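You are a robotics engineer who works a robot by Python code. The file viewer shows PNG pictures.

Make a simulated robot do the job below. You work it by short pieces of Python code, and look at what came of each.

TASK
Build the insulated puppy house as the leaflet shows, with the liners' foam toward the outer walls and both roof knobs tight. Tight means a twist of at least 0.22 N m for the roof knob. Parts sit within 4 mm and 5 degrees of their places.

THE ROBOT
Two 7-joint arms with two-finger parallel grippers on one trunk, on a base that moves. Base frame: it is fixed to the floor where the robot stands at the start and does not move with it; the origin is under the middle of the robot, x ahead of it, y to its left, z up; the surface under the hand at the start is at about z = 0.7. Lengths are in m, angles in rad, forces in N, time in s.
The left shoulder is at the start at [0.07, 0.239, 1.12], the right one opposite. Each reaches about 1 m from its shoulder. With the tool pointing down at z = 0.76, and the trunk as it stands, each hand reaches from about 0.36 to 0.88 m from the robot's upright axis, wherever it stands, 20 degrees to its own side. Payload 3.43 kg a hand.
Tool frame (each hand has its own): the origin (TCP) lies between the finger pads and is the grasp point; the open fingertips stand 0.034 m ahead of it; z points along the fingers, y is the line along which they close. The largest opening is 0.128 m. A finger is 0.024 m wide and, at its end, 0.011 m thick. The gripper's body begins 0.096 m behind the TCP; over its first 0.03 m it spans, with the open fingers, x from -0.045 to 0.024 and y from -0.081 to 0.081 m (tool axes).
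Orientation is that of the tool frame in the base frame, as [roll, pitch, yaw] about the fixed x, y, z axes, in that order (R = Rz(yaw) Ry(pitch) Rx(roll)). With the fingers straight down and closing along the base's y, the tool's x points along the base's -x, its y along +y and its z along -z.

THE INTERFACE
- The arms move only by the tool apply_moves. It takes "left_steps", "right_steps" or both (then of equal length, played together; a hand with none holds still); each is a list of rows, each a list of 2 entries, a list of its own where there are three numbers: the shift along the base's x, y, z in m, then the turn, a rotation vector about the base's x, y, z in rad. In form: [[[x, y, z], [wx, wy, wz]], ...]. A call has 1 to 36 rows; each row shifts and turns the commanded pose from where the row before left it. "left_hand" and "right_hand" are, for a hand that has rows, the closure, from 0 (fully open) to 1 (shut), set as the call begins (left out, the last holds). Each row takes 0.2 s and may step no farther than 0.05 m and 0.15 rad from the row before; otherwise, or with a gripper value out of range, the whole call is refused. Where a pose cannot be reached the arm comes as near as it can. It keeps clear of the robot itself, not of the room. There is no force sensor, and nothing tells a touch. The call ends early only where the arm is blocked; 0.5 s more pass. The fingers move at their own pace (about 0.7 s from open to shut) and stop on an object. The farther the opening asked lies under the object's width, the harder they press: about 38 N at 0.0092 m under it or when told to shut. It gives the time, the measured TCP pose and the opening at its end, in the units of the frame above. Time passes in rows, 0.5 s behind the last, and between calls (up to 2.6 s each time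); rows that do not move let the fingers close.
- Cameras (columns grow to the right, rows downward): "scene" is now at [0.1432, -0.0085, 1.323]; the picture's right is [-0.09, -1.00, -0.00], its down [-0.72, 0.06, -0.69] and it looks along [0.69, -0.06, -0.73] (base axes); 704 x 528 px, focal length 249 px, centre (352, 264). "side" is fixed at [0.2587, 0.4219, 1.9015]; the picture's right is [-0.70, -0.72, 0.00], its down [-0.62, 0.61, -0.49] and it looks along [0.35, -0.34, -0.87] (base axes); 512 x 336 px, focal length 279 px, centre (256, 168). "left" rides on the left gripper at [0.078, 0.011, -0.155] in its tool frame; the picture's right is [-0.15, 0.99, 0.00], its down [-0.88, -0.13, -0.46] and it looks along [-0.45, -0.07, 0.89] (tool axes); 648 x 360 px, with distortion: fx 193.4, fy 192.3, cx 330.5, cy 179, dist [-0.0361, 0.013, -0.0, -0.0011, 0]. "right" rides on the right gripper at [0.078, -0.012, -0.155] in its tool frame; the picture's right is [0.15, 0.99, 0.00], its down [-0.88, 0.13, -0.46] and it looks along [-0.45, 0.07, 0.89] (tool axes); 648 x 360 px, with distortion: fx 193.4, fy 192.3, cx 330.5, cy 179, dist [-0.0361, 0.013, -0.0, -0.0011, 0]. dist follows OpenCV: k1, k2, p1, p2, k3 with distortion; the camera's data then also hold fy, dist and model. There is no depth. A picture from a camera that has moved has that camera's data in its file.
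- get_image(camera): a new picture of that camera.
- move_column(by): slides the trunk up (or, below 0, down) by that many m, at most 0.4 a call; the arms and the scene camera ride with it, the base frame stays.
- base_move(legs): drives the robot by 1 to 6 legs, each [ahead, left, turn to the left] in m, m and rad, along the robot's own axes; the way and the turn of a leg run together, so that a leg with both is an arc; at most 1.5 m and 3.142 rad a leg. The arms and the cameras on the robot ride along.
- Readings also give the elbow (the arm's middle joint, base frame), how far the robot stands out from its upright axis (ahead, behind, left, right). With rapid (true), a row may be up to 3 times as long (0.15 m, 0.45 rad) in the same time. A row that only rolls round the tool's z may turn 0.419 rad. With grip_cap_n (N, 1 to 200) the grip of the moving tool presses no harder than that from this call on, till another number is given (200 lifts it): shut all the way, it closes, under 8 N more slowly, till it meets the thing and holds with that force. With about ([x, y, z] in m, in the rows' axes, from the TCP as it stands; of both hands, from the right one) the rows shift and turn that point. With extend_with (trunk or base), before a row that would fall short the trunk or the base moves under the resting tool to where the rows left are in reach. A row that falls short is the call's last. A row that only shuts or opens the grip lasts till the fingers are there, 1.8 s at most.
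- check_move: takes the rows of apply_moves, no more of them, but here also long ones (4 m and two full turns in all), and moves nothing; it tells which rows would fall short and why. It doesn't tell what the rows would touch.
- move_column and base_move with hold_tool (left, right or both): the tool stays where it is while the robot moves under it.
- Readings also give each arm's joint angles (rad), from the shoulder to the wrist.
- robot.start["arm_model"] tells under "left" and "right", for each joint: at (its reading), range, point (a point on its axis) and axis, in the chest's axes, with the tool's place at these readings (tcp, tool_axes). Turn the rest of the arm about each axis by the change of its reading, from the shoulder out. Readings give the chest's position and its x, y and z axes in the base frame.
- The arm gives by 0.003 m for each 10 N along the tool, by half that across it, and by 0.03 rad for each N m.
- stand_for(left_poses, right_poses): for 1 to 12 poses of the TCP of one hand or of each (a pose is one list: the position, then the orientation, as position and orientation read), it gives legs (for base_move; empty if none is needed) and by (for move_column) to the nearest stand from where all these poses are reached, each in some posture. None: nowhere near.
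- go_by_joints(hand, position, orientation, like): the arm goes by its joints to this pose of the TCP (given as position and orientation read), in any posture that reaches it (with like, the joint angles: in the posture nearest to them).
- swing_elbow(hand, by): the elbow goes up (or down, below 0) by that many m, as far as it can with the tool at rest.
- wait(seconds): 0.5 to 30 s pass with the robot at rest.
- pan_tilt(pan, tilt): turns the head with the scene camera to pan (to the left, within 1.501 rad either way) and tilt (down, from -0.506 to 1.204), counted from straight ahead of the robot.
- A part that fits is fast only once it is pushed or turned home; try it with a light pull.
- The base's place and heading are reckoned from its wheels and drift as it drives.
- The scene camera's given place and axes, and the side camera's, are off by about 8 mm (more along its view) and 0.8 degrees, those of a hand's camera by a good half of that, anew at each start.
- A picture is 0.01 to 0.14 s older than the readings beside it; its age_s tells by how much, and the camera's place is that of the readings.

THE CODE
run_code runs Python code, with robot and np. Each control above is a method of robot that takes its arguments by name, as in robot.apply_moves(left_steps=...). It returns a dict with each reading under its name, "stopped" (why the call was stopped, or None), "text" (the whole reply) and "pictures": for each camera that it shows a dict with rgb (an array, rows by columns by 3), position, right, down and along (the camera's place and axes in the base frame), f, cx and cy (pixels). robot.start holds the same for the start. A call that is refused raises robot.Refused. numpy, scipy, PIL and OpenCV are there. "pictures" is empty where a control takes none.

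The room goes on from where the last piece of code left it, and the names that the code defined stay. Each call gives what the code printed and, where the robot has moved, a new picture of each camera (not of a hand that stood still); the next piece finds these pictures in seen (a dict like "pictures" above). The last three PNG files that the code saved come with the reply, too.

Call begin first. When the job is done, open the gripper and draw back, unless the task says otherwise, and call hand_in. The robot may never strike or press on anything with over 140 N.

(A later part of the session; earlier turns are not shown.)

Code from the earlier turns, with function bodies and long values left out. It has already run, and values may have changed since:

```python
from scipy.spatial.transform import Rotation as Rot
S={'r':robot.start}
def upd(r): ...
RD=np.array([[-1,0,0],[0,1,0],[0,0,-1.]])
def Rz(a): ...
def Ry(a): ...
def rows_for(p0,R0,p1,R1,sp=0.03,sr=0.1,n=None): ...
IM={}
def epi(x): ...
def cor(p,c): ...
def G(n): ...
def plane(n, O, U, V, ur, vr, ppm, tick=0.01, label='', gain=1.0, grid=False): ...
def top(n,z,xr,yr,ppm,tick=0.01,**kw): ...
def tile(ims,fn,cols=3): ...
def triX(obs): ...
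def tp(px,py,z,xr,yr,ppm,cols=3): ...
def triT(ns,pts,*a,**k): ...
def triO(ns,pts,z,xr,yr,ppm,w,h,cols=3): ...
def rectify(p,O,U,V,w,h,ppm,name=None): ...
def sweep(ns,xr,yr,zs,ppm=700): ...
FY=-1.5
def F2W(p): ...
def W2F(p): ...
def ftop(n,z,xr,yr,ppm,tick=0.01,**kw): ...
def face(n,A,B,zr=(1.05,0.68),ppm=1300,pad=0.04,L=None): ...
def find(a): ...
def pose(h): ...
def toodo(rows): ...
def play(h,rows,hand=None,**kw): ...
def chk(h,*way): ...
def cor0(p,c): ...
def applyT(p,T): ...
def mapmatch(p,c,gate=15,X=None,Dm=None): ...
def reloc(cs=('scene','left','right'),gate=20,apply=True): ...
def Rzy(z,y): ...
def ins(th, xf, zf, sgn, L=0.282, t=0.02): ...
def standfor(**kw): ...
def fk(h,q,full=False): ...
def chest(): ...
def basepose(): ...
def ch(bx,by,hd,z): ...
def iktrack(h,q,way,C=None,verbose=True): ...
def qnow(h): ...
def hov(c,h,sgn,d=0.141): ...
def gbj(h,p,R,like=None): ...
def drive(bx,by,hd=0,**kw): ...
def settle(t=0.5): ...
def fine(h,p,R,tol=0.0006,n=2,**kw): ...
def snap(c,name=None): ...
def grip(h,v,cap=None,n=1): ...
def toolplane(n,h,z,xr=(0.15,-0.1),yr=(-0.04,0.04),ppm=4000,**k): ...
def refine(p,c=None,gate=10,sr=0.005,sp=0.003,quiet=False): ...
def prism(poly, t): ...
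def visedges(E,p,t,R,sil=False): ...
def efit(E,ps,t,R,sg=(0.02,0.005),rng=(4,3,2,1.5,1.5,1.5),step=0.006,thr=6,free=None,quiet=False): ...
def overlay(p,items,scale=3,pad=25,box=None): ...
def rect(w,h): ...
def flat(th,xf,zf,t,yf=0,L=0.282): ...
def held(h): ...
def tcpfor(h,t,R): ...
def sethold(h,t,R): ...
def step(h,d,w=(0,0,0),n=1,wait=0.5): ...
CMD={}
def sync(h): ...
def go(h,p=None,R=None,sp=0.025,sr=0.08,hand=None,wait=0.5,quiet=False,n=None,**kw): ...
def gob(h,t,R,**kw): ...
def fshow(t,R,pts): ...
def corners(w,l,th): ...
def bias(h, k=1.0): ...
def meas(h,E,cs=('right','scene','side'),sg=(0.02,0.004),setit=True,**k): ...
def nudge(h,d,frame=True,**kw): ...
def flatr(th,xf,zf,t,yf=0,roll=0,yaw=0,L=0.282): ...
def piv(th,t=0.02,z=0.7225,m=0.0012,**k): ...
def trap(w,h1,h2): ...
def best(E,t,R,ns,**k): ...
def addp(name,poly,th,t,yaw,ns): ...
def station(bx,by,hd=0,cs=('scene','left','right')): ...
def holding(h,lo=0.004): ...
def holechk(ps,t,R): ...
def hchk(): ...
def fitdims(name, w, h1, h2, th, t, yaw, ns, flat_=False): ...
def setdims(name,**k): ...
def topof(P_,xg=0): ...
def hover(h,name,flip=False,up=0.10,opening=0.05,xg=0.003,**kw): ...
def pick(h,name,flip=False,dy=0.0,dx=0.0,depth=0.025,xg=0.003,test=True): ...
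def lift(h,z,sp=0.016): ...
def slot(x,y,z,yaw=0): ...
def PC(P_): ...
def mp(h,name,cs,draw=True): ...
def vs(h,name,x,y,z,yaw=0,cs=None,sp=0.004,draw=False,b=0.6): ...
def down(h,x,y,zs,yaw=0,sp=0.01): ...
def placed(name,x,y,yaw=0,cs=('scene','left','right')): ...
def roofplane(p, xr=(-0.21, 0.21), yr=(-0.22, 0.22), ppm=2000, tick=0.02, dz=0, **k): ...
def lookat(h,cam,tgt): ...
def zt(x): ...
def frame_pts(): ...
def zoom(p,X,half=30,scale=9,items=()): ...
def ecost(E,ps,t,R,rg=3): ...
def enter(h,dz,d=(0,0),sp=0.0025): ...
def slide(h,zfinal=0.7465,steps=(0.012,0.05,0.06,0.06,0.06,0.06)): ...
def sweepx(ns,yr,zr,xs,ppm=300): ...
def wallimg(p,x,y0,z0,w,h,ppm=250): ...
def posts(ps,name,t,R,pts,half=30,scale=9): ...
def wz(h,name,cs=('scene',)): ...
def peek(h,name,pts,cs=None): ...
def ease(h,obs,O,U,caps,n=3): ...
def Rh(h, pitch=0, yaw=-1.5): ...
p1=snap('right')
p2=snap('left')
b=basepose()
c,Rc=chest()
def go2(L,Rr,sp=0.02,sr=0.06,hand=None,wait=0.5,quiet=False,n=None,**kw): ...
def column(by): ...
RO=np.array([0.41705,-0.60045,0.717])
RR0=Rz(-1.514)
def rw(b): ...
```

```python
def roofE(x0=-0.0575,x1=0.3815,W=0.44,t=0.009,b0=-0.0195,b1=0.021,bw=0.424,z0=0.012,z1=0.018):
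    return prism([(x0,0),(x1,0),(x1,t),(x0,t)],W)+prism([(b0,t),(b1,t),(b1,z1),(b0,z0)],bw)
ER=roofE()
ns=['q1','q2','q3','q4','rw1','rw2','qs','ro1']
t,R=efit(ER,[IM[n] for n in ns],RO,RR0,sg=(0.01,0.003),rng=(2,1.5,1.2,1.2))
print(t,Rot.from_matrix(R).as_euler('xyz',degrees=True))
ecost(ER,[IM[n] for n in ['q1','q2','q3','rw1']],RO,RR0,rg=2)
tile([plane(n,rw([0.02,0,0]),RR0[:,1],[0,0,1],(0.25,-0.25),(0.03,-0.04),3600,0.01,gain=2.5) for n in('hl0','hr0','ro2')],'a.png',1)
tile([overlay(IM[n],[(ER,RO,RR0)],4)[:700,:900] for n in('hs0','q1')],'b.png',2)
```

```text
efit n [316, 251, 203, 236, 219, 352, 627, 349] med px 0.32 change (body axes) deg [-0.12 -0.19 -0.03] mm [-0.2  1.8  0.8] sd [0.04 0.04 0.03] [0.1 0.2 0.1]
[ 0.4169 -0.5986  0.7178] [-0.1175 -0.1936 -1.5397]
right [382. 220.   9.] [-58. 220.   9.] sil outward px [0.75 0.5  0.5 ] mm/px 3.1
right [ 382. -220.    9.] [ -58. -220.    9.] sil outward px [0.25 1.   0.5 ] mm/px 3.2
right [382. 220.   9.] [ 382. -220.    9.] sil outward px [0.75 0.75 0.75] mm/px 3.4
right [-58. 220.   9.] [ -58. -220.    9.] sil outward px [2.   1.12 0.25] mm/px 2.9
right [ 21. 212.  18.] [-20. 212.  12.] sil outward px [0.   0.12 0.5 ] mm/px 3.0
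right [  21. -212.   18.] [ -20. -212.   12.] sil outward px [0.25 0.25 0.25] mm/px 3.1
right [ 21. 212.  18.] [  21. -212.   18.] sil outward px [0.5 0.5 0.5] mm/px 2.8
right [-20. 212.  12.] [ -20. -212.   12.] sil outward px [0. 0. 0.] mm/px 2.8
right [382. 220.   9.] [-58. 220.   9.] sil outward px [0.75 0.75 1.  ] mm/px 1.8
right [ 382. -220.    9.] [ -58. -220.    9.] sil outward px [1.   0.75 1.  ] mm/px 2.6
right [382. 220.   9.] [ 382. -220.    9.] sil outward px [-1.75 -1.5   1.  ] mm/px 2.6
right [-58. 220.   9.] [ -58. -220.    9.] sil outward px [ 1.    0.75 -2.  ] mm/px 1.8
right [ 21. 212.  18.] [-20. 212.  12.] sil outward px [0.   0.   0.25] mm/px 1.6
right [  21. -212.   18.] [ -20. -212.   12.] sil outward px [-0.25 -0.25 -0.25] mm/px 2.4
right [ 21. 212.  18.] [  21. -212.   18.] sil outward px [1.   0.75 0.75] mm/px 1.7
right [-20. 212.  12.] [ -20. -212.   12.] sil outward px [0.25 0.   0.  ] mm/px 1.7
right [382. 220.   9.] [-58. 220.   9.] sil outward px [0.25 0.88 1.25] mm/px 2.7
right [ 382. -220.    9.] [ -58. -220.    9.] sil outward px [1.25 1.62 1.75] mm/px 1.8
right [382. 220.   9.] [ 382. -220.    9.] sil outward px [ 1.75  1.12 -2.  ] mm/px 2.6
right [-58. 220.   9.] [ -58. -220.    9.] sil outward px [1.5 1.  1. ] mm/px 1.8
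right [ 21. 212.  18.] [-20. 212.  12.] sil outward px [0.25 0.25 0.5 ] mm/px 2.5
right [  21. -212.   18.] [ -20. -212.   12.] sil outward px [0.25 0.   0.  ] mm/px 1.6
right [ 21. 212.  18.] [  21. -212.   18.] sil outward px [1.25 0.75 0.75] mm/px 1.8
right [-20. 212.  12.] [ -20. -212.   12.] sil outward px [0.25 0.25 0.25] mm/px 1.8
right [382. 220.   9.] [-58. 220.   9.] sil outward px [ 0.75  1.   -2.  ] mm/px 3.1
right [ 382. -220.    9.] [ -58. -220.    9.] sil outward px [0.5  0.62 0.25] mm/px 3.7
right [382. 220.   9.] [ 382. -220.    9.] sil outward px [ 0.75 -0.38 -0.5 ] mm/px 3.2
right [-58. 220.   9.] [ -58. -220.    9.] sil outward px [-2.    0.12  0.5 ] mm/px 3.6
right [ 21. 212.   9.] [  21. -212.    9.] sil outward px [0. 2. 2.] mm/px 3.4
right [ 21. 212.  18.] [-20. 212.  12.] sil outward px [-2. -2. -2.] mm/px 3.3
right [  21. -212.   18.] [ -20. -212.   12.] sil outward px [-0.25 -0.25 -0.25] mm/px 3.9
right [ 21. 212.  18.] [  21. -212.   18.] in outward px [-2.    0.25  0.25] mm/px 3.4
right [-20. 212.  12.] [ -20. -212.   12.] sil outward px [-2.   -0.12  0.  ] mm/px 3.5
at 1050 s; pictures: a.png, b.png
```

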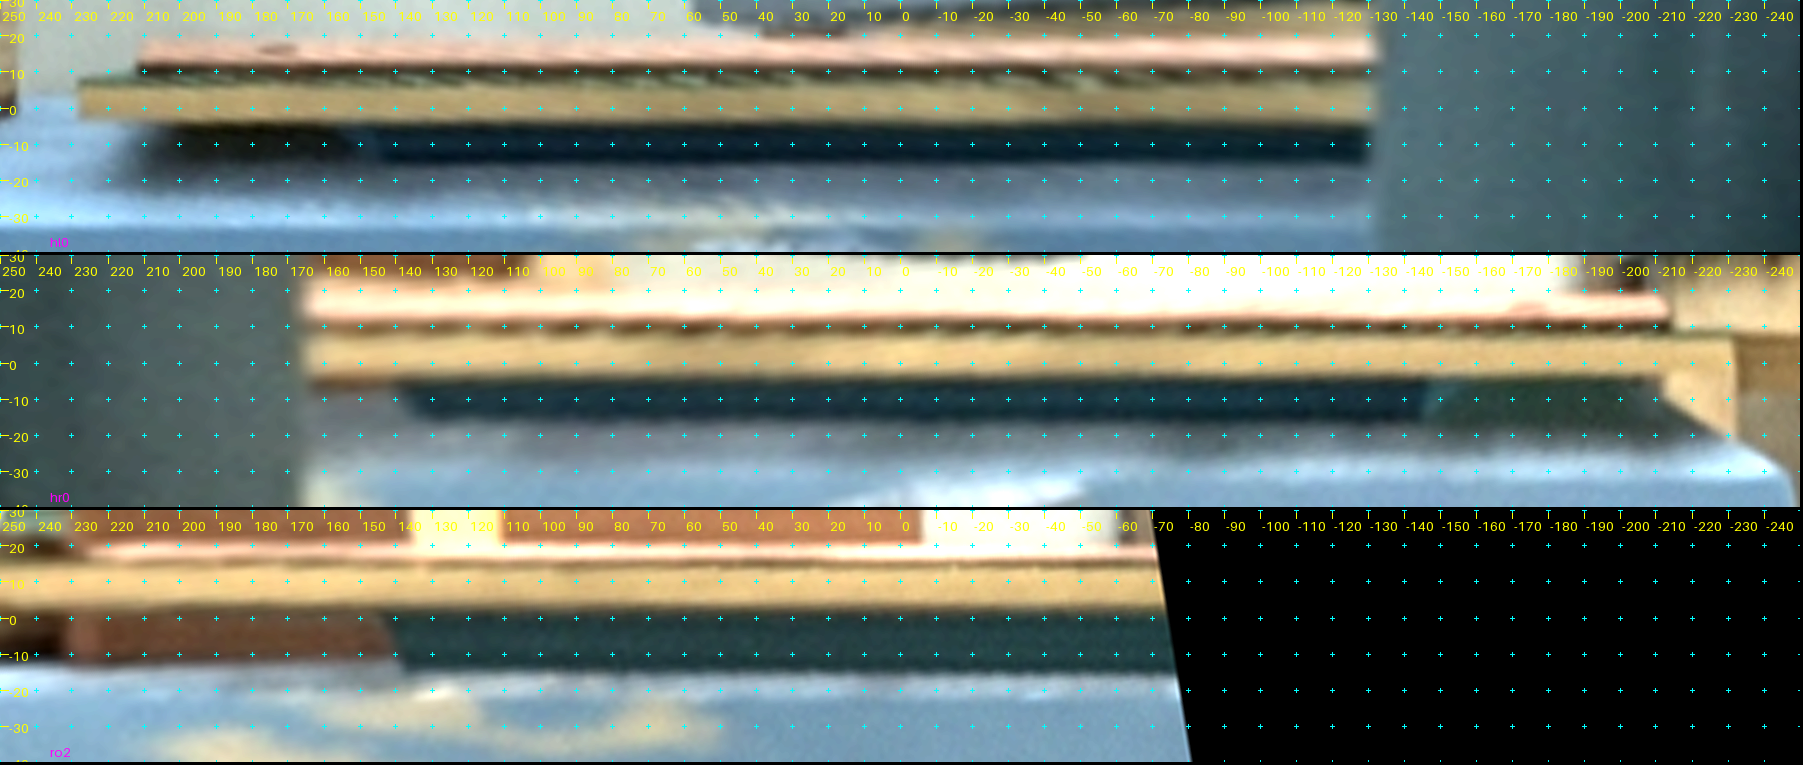

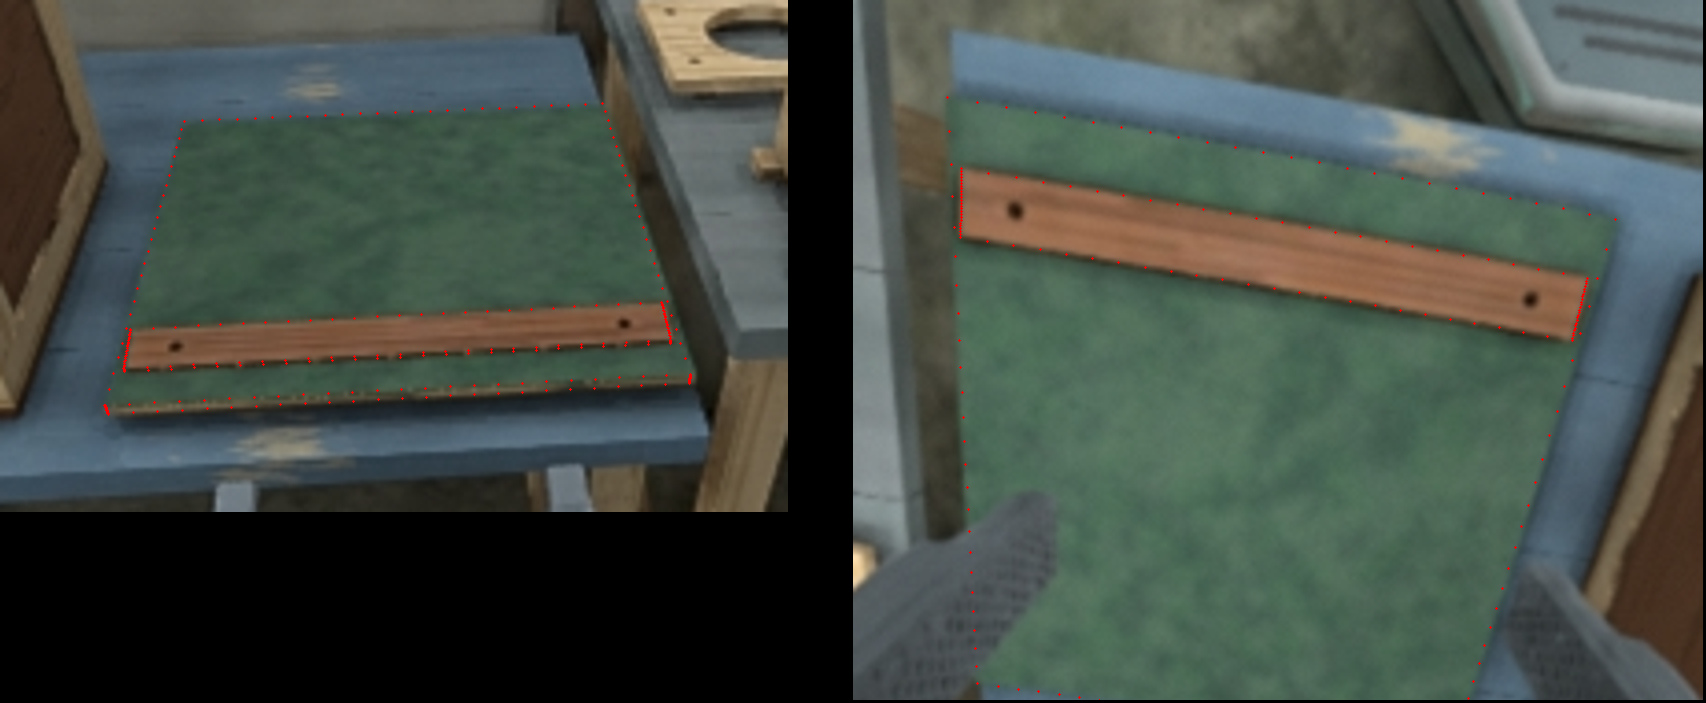

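```python
ER=roofE(x0=-0.059,x1=0.383,W=0.443)
OP=0.028
def tipose(h,xb,ztop,pitch,op=OP,y=0.11):
    # pose of the TCP so that the lower finger's inner tip edge is at roof-x xb and height ztop
    R=Rh(h,pitch); tip=rw([xb,y if h=='left' else -y,0]); tip[2]=ztop
    up=Rz(-1.5)@Ry(pitch)@[0,0,1.]
    return tip-0.034*R[:,2]+up*op/2,R
sync('left');sync('right')
go2(tipose('left',-0.17,0.72,4),tipose('right',-0.17,0.72,4),hand=1-OP/0.128,quiet=True)
upd(robot.base_move(legs=[[0.05,0,0]])); settle(0.6)
def relroof(apply=True):
    p=snap('scene'); t,R=efit(ER,[p],RO,RR0,sg=(0.0005,0.0005,0.01,0.005,0.005,0.0005),rng=(3,2,1.5,1.2))
    A=Rz(-np.degrees(Rot.from_matrix(R@RR0.T).as_rotvec()[2])); b=RO-A@t; b[2]=0
    if apply: A0,b0=S['T'];S['T']=(A@A0,A@b0+b)
relroof(); sync('left');sync('right')
go2(tipose('left',-0.11,0.7155,4),tipose('right',-0.11,0.7155,4),sp=0.006)
def sideview():
    ims=[]
    for h in('left','right'):
        p=snap(h);s=1 if h=='left' else -1
        ims.append(plane(p,rw([-0.059,0,0]),RR0[:,1],[0,0,1],(s*0.24,s*0.04),(0.03,-0.035),4500,0.01,gain=1.8))
        t_,R_=p['tcp'][h]; yy=(RR0.T@(t_-RO))[1]+s*0.012
        ims.append(plane(p,rw([0,yy,0]),RR0[:,0],[0,0,1],(-0.19,0.02),(0.045,-0.035),4500,0.01,gain=1.8))
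    tile(ims,'a.png',2)
sideview()
```

```text
efit n [500] med px 0.27 change (body axes) deg [0.   0.01 0.15] mm [ 0.8 -2.6  0.1] sd [0.03 0.03 0.1 ] [0.6 0.4 0.4]
left at [ 0.2768 -0.4879  0.7312] err mm [-0.3 -1.2 -0.6] deg [ 0.05 -0.15  0.16] w 0.0282 q [0.719, 0.606, -1.524, 2.211, -0.759, -1.567, -0.056] elb [0.0203, -0.1569, 0.754]
right at [ 0.2732 -0.7059  0.7311] err mm [ 2.   0.8 -0.7] deg [-0.17  0.08 -0.09] w 0.028 q [0.77, 0.552, -1.576, 2.196, -0.738, -1.637, -0.047] elb [0.0044, -1.049, 0.7565]
at 1056 s; pictures: scene, right, left, side, a.png
```

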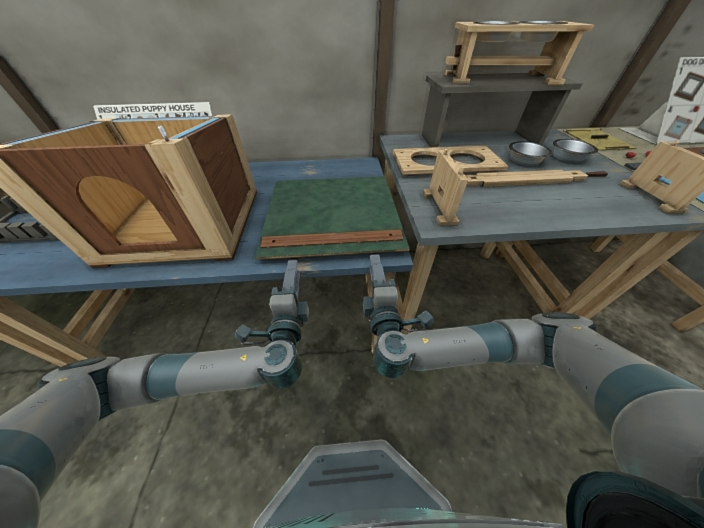

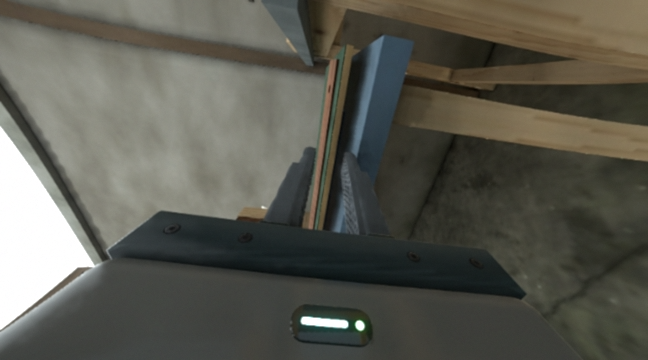

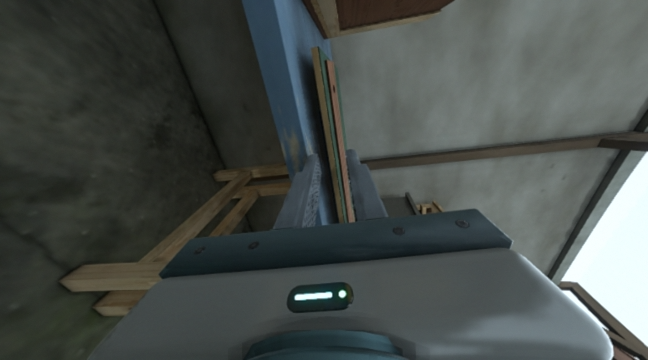

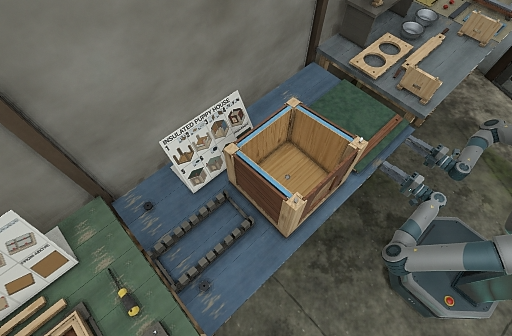

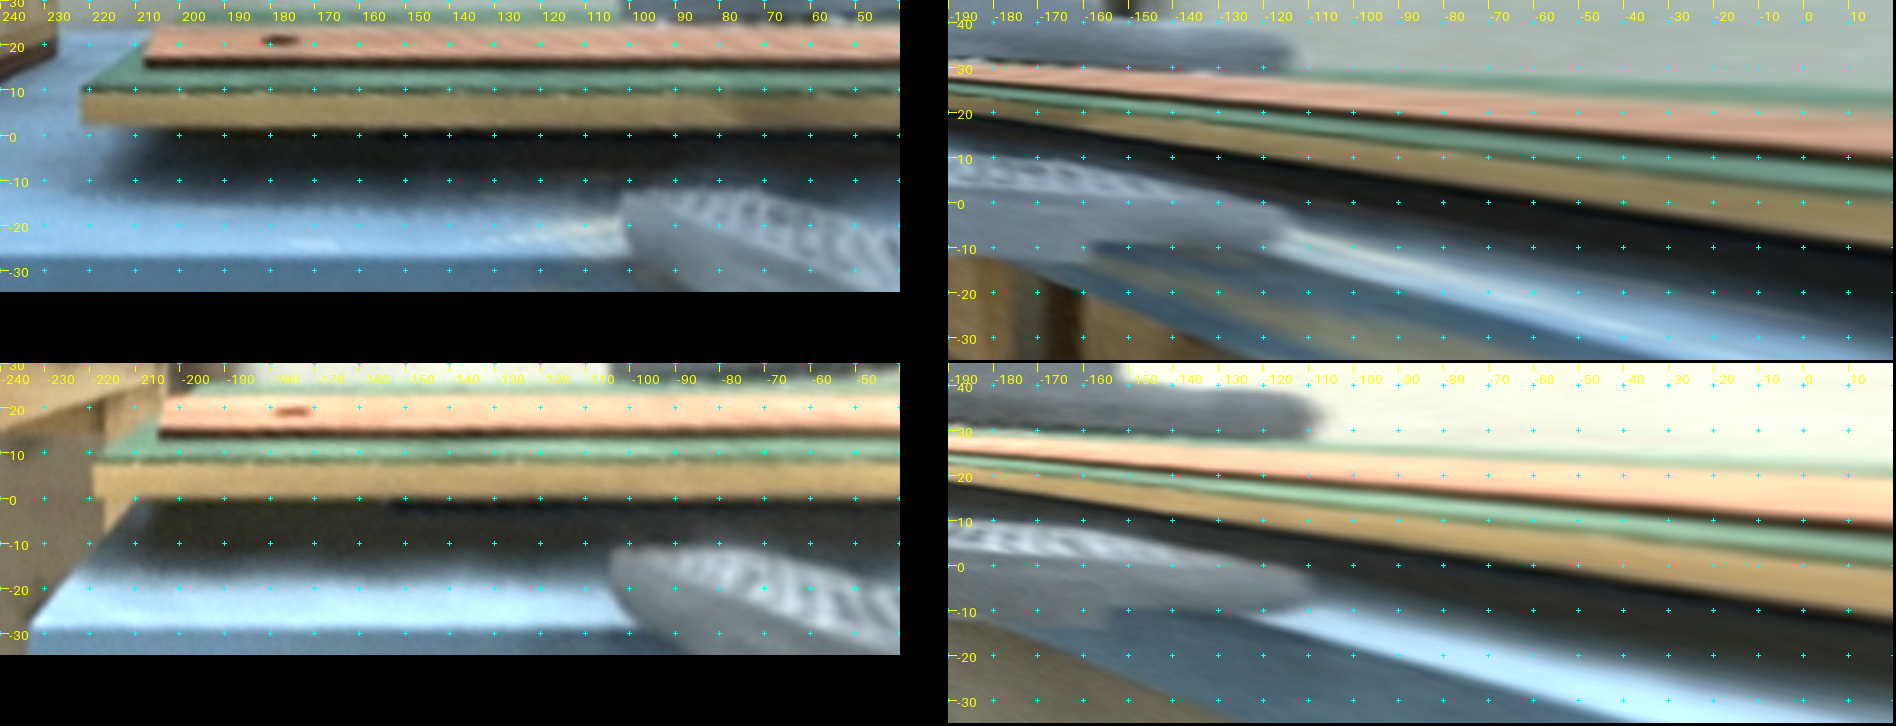

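```python
go2(tipose('left',-0.041,0.7157,4),tipose('right',-0.045,0.7148,4),sp=0.004)
sideview()
```

```text
left at [ 0.3447 -0.4906  0.7313] err mm [-1.3 -2.1 -0.7] deg [ 0.05 -0.15  0.16] w 0.0282 q [0.794, 0.581, -1.471, 2.056, -0.663, -1.438, -0.007] elb [0.0443, -0.167, 0.7716]
right at [ 0.337  -0.7093  0.7331] err mm [ 0.8 -1.   2. ] deg [-0.17  0.08 -0.09] w 0.028 q [0.831, 0.545, -1.52, 2.054, -0.646, -1.504, 0.0] elb [0.025, -1.0495, 0.7748]
at 1061 s; pictures: scene, right, left, side, a.png
```

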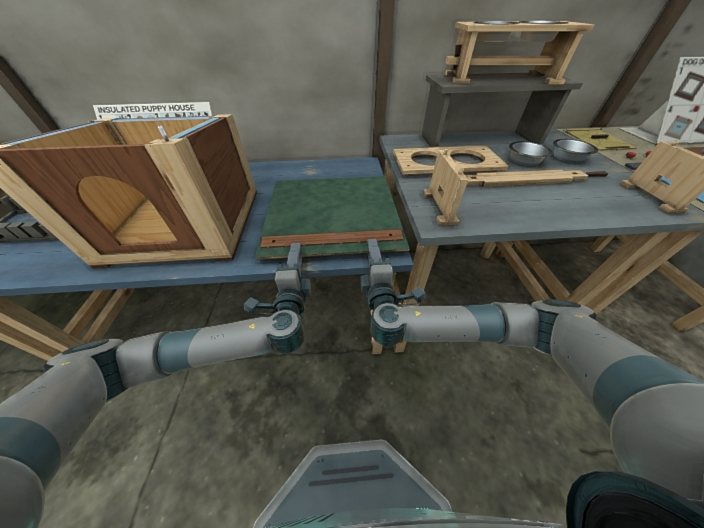

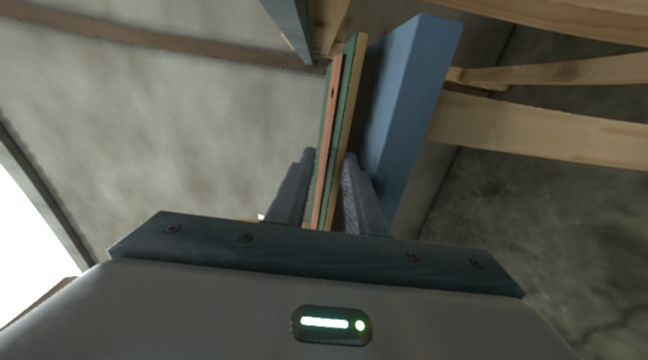

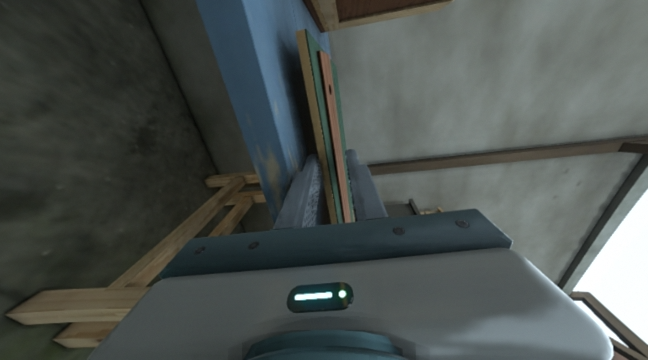

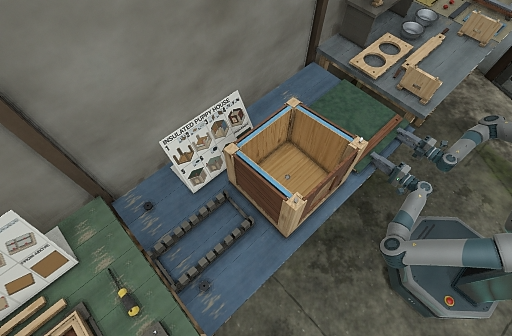

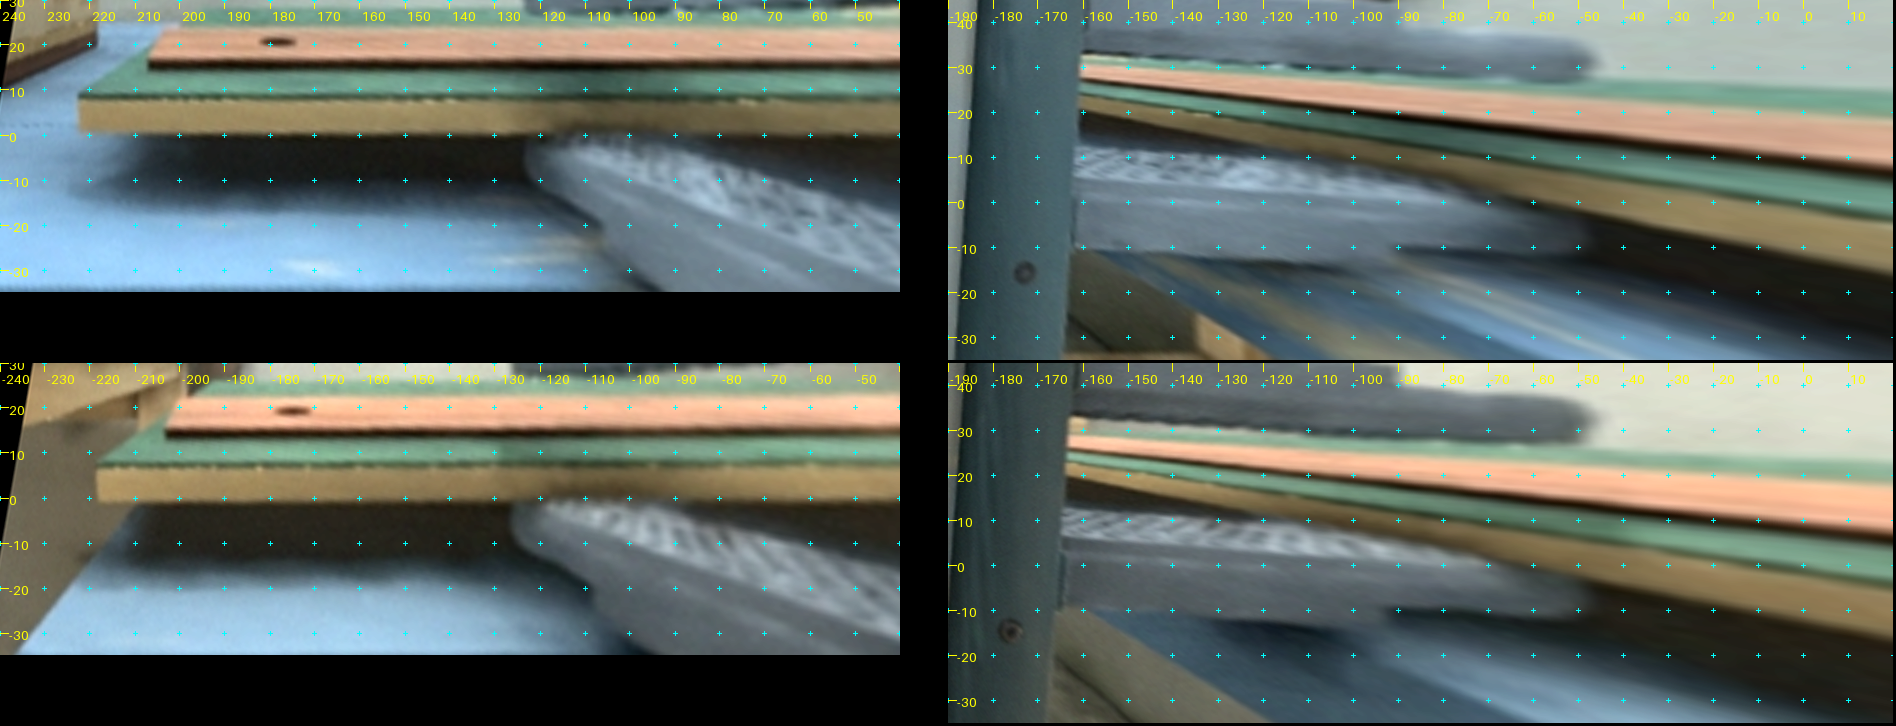

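```python
go2(tipose('left',-0.030,0.7157,1.5),tipose('right',-0.032,0.7140,1.5),sp=0.003,sr=0.012,quiet=True)
go2(tipose('left',0.019,0.7157,1.0),tipose('right',0.016,0.7142,1.0),sp=0.004)
sideview()
```

```text
left at [ 0.4043 -0.4928  0.7292] err mm [-0.9 -2.7 -1.1] deg [-0.11  0.22 -0.3 ] w 0.0272 q [0.843, 0.552, -1.452, 1.881, -0.67, -1.307, 0.072] elb [0.062, -0.1792, 0.7829]
right at [ 0.3972 -0.7117  0.7302] err mm [ 0.8 -1.8  1.4] deg [ 0.    0.04 -0.32] w 0.0276 q [0.885, 0.515, -1.511, 1.871, -0.654, -1.377, 0.089] elb [0.0396, -1.039, 0.7864]
at 1067 s; pictures: scene, right, left, side, a.png
```

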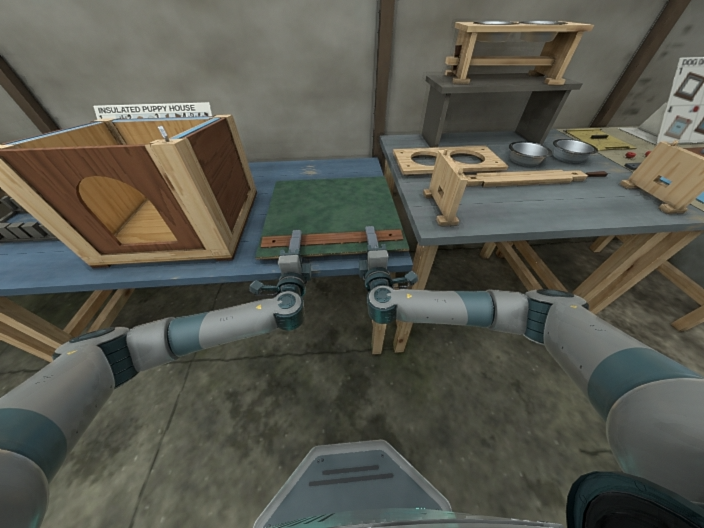

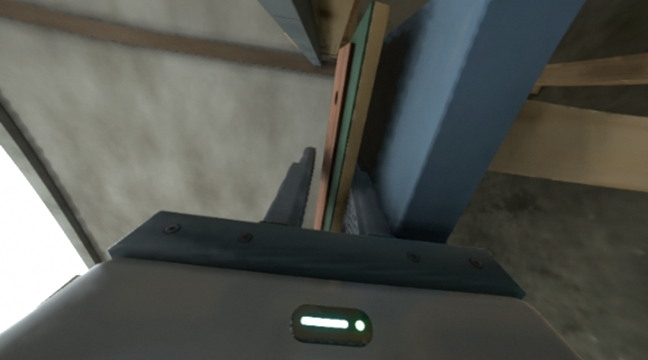

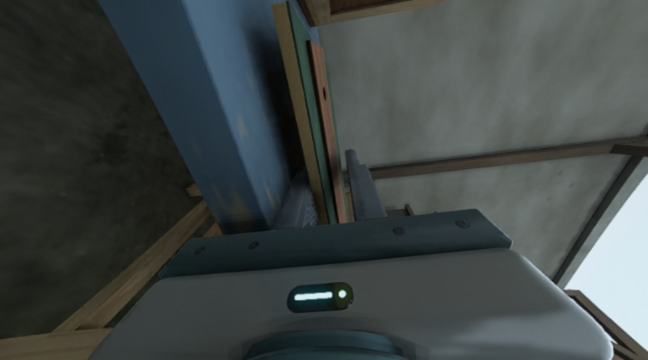

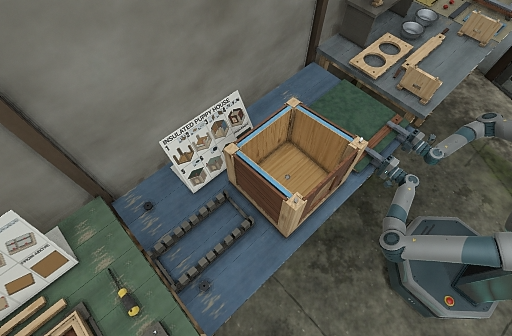

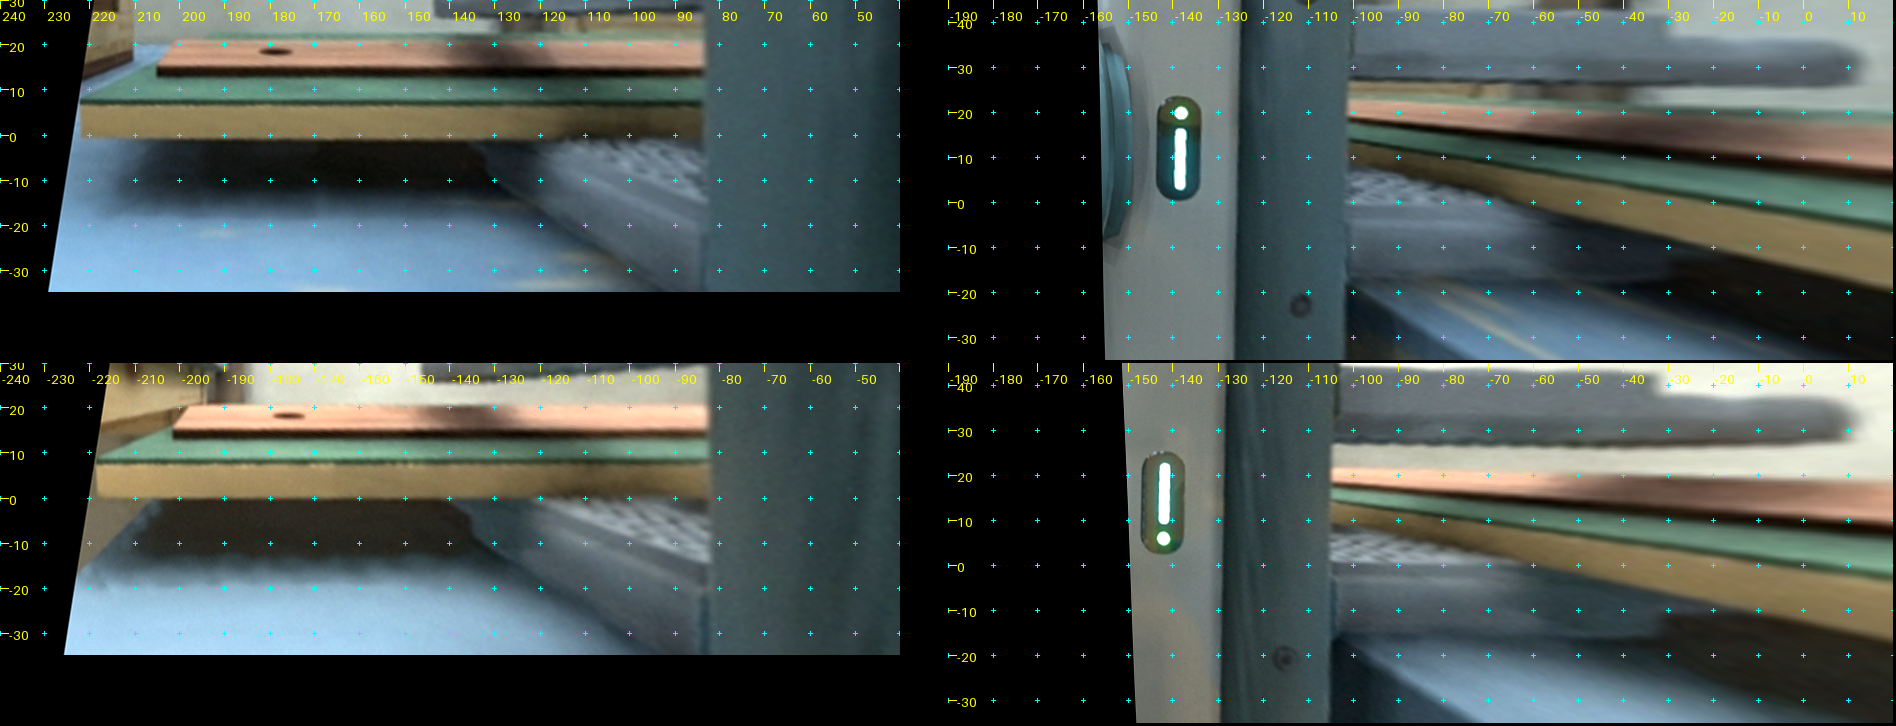

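```python
def both(d,**kw): go2((CMD['left'][0]+d,None),(CMD['right'][0]+d,None),**kw)
both(np.array([0,0,0.002]),sp=0.002,quiet=True)
both(np.zeros(3),n=1,hand=1-0.020/0.128,quiet=True)
both(np.zeros(3),n=4,hand=1.0,grip_cap_n=200)
IM['hl1']=snap('left');IM['hr1']=snap('right');IM['hs1']=snap('scene')
both(np.array([0,0,0.03]),sp=0.003)
sideview()
```

```text
left at [ 0.4041 -0.4918  0.7318] err mm [-1.1 -1.7 -0.5] deg [-0.36 -0.41 -0.18] w 0.0177 q [0.841, 0.55, -1.45, 1.881, -0.681, -1.309, 0.077] elb [0.0569, -0.1782, 0.7811]
right at [ 0.3982 -0.7101  0.7332] err mm [ 1.8 -0.2  2.4] deg [-0.29 -0.18 -0.09] w 0.0177 q [0.887, 0.515, -1.511, 1.876, -0.66, -1.379, 0.082] elb [0.0419, -1.0372, 0.7889]
left at [ 0.406  -0.4915  0.76  ] err mm [ 0.8 -1.4 -2.3] deg [-0.16  0.39  0.05] w 0.0177 q [0.885, 0.56, -1.436, 1.941, -0.607, -1.342, 0.019] elb [0.0663, -0.1763, 0.7908]
right at [ 0.3977 -0.7106  0.7625] err mm [ 1.3 -0.7  1.7] deg [-0.21  0.85 -0.21] w 0.0176 q [0.916, 0.525, -1.478, 1.943, -0.59, -1.405, 0.017] elb [0.046, -1.039, 0.7985]
at 1074 s; pictures: scene, right, left, side, a.png
```

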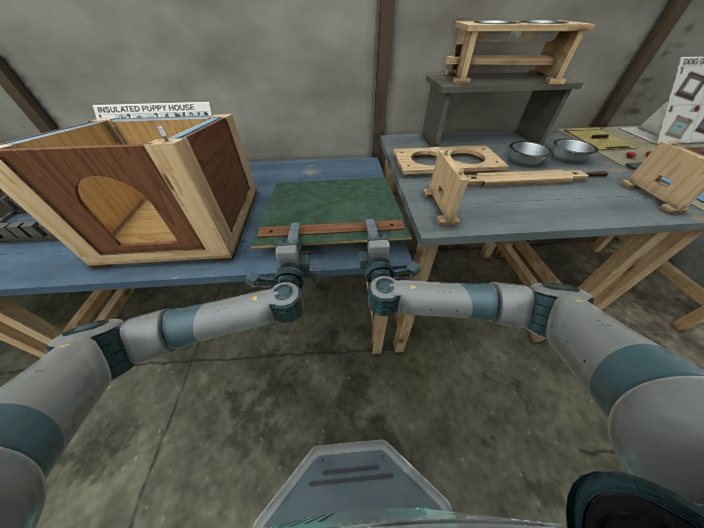

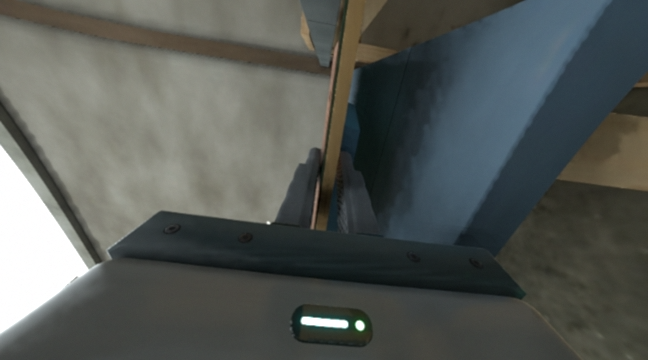

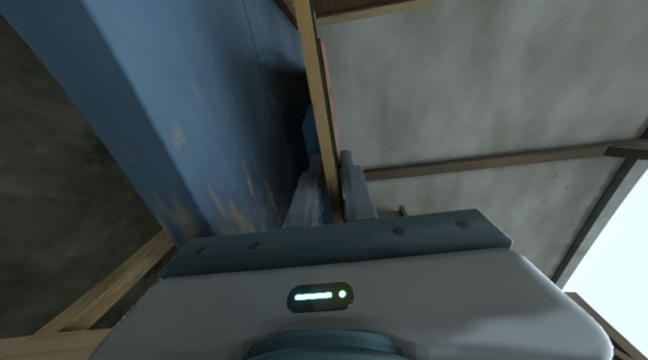

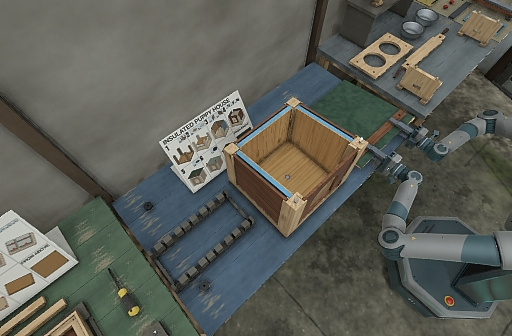

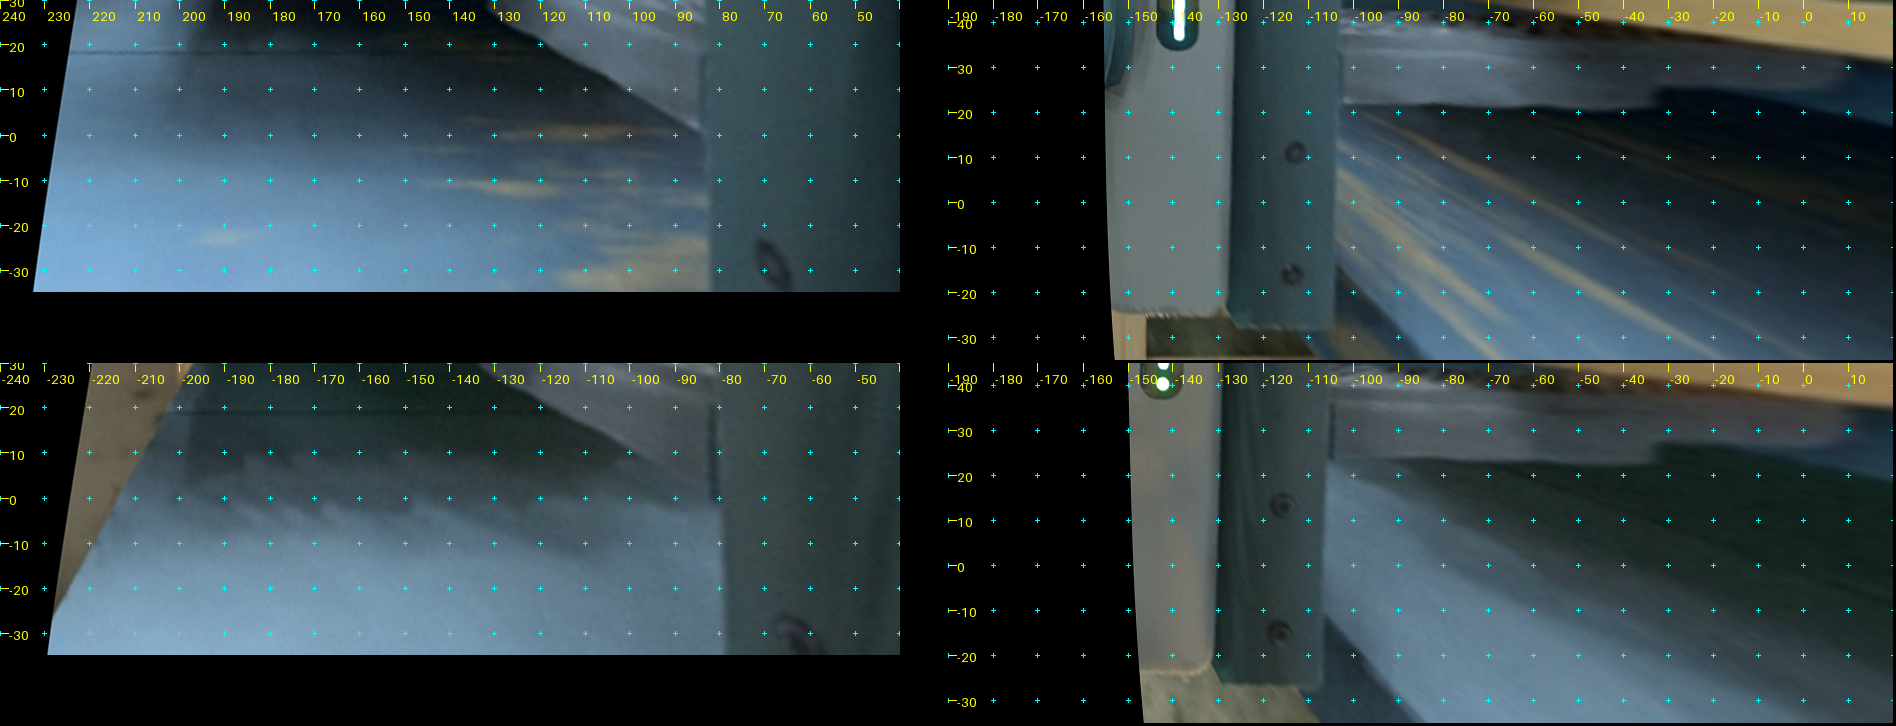

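```python
both(np.array([0,0,0.05]),sp=0.003,wait=1.0)
def roofguess(pitch):
    tips=[pose(h)[0]+pose(h)[1]@[0,(-1 if h=='left' else 1)*0.0088,0.031] for h in('left','right')]
    R=RR0@Ry(pitch); return np.mean(tips,0)-R@[0.013,-0.002,0],R
def rshow(t,R):
    print('pitch/roll/yaw vs frame',np.round(Rot.from_matrix(Rz(-FY)@R).as_euler('xyz',degrees=True),2)[[1,0,2]],'holeL',np.round(W2F(t+R@HL)*1000,1),'holeR',np.round(W2F(t+R@HR)*1000,1),'far edge z %.1f'%((t+R@[0.383,0,0])[2]*1000))
HL=np.array([0.002,0.176,0]);HR=np.array([0.002,-0.176,0])
ps=[snap(c) for c in('scene','side','left','right')]
t,R=efit(ER,ps[:2],*roofguess(8.5),sg=(0.03,0.003),rng=(5,4,3,2,1.5,1.2));rshow(t,R);print(t)
tile([overlay(p,[(ER,t,R)],4)[:640,:900] for p in ps],'a.png',2)
```

```text
left at [ 0.4077 -0.4919  0.809 ] err mm [ 2.5 -1.8 -3.3] deg [-0.16  0.56 -0.35] w 0.0176 q [0.946, 0.574, -1.405, 2.025, -0.515, -1.382, -0.058] elb [0.0843, -0.1722, 0.8162]
right at [ 0.3988 -0.7112  0.8108] err mm [ 2.4 -1.3  0. ] deg [-0.22  0.39 -0.15] w 0.0176 q [0.977, 0.538, -1.449, 2.019, -0.513, -1.447, -0.049] elb [0.0568, -1.0479, 0.8216]
efit n [517, 483] med px 0.26 change (body axes) deg [-0.27 -0.22 -0.39] mm [-3.6 -0.3  0.2] sd [0.09 0.06 0.1 ] [0.3 0.5 0.3]
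pitch/roll/yaw vs frame [ 8.28 -0.33 -0.41] holeL [-148.8 -320.8  801.6] holeR [-151.1 -672.8  803.7] far edge z 747.8
[ 0.4177 -0.6004  0.8029]
at 1080 s; pictures: scene, right, left, side, a.png
```

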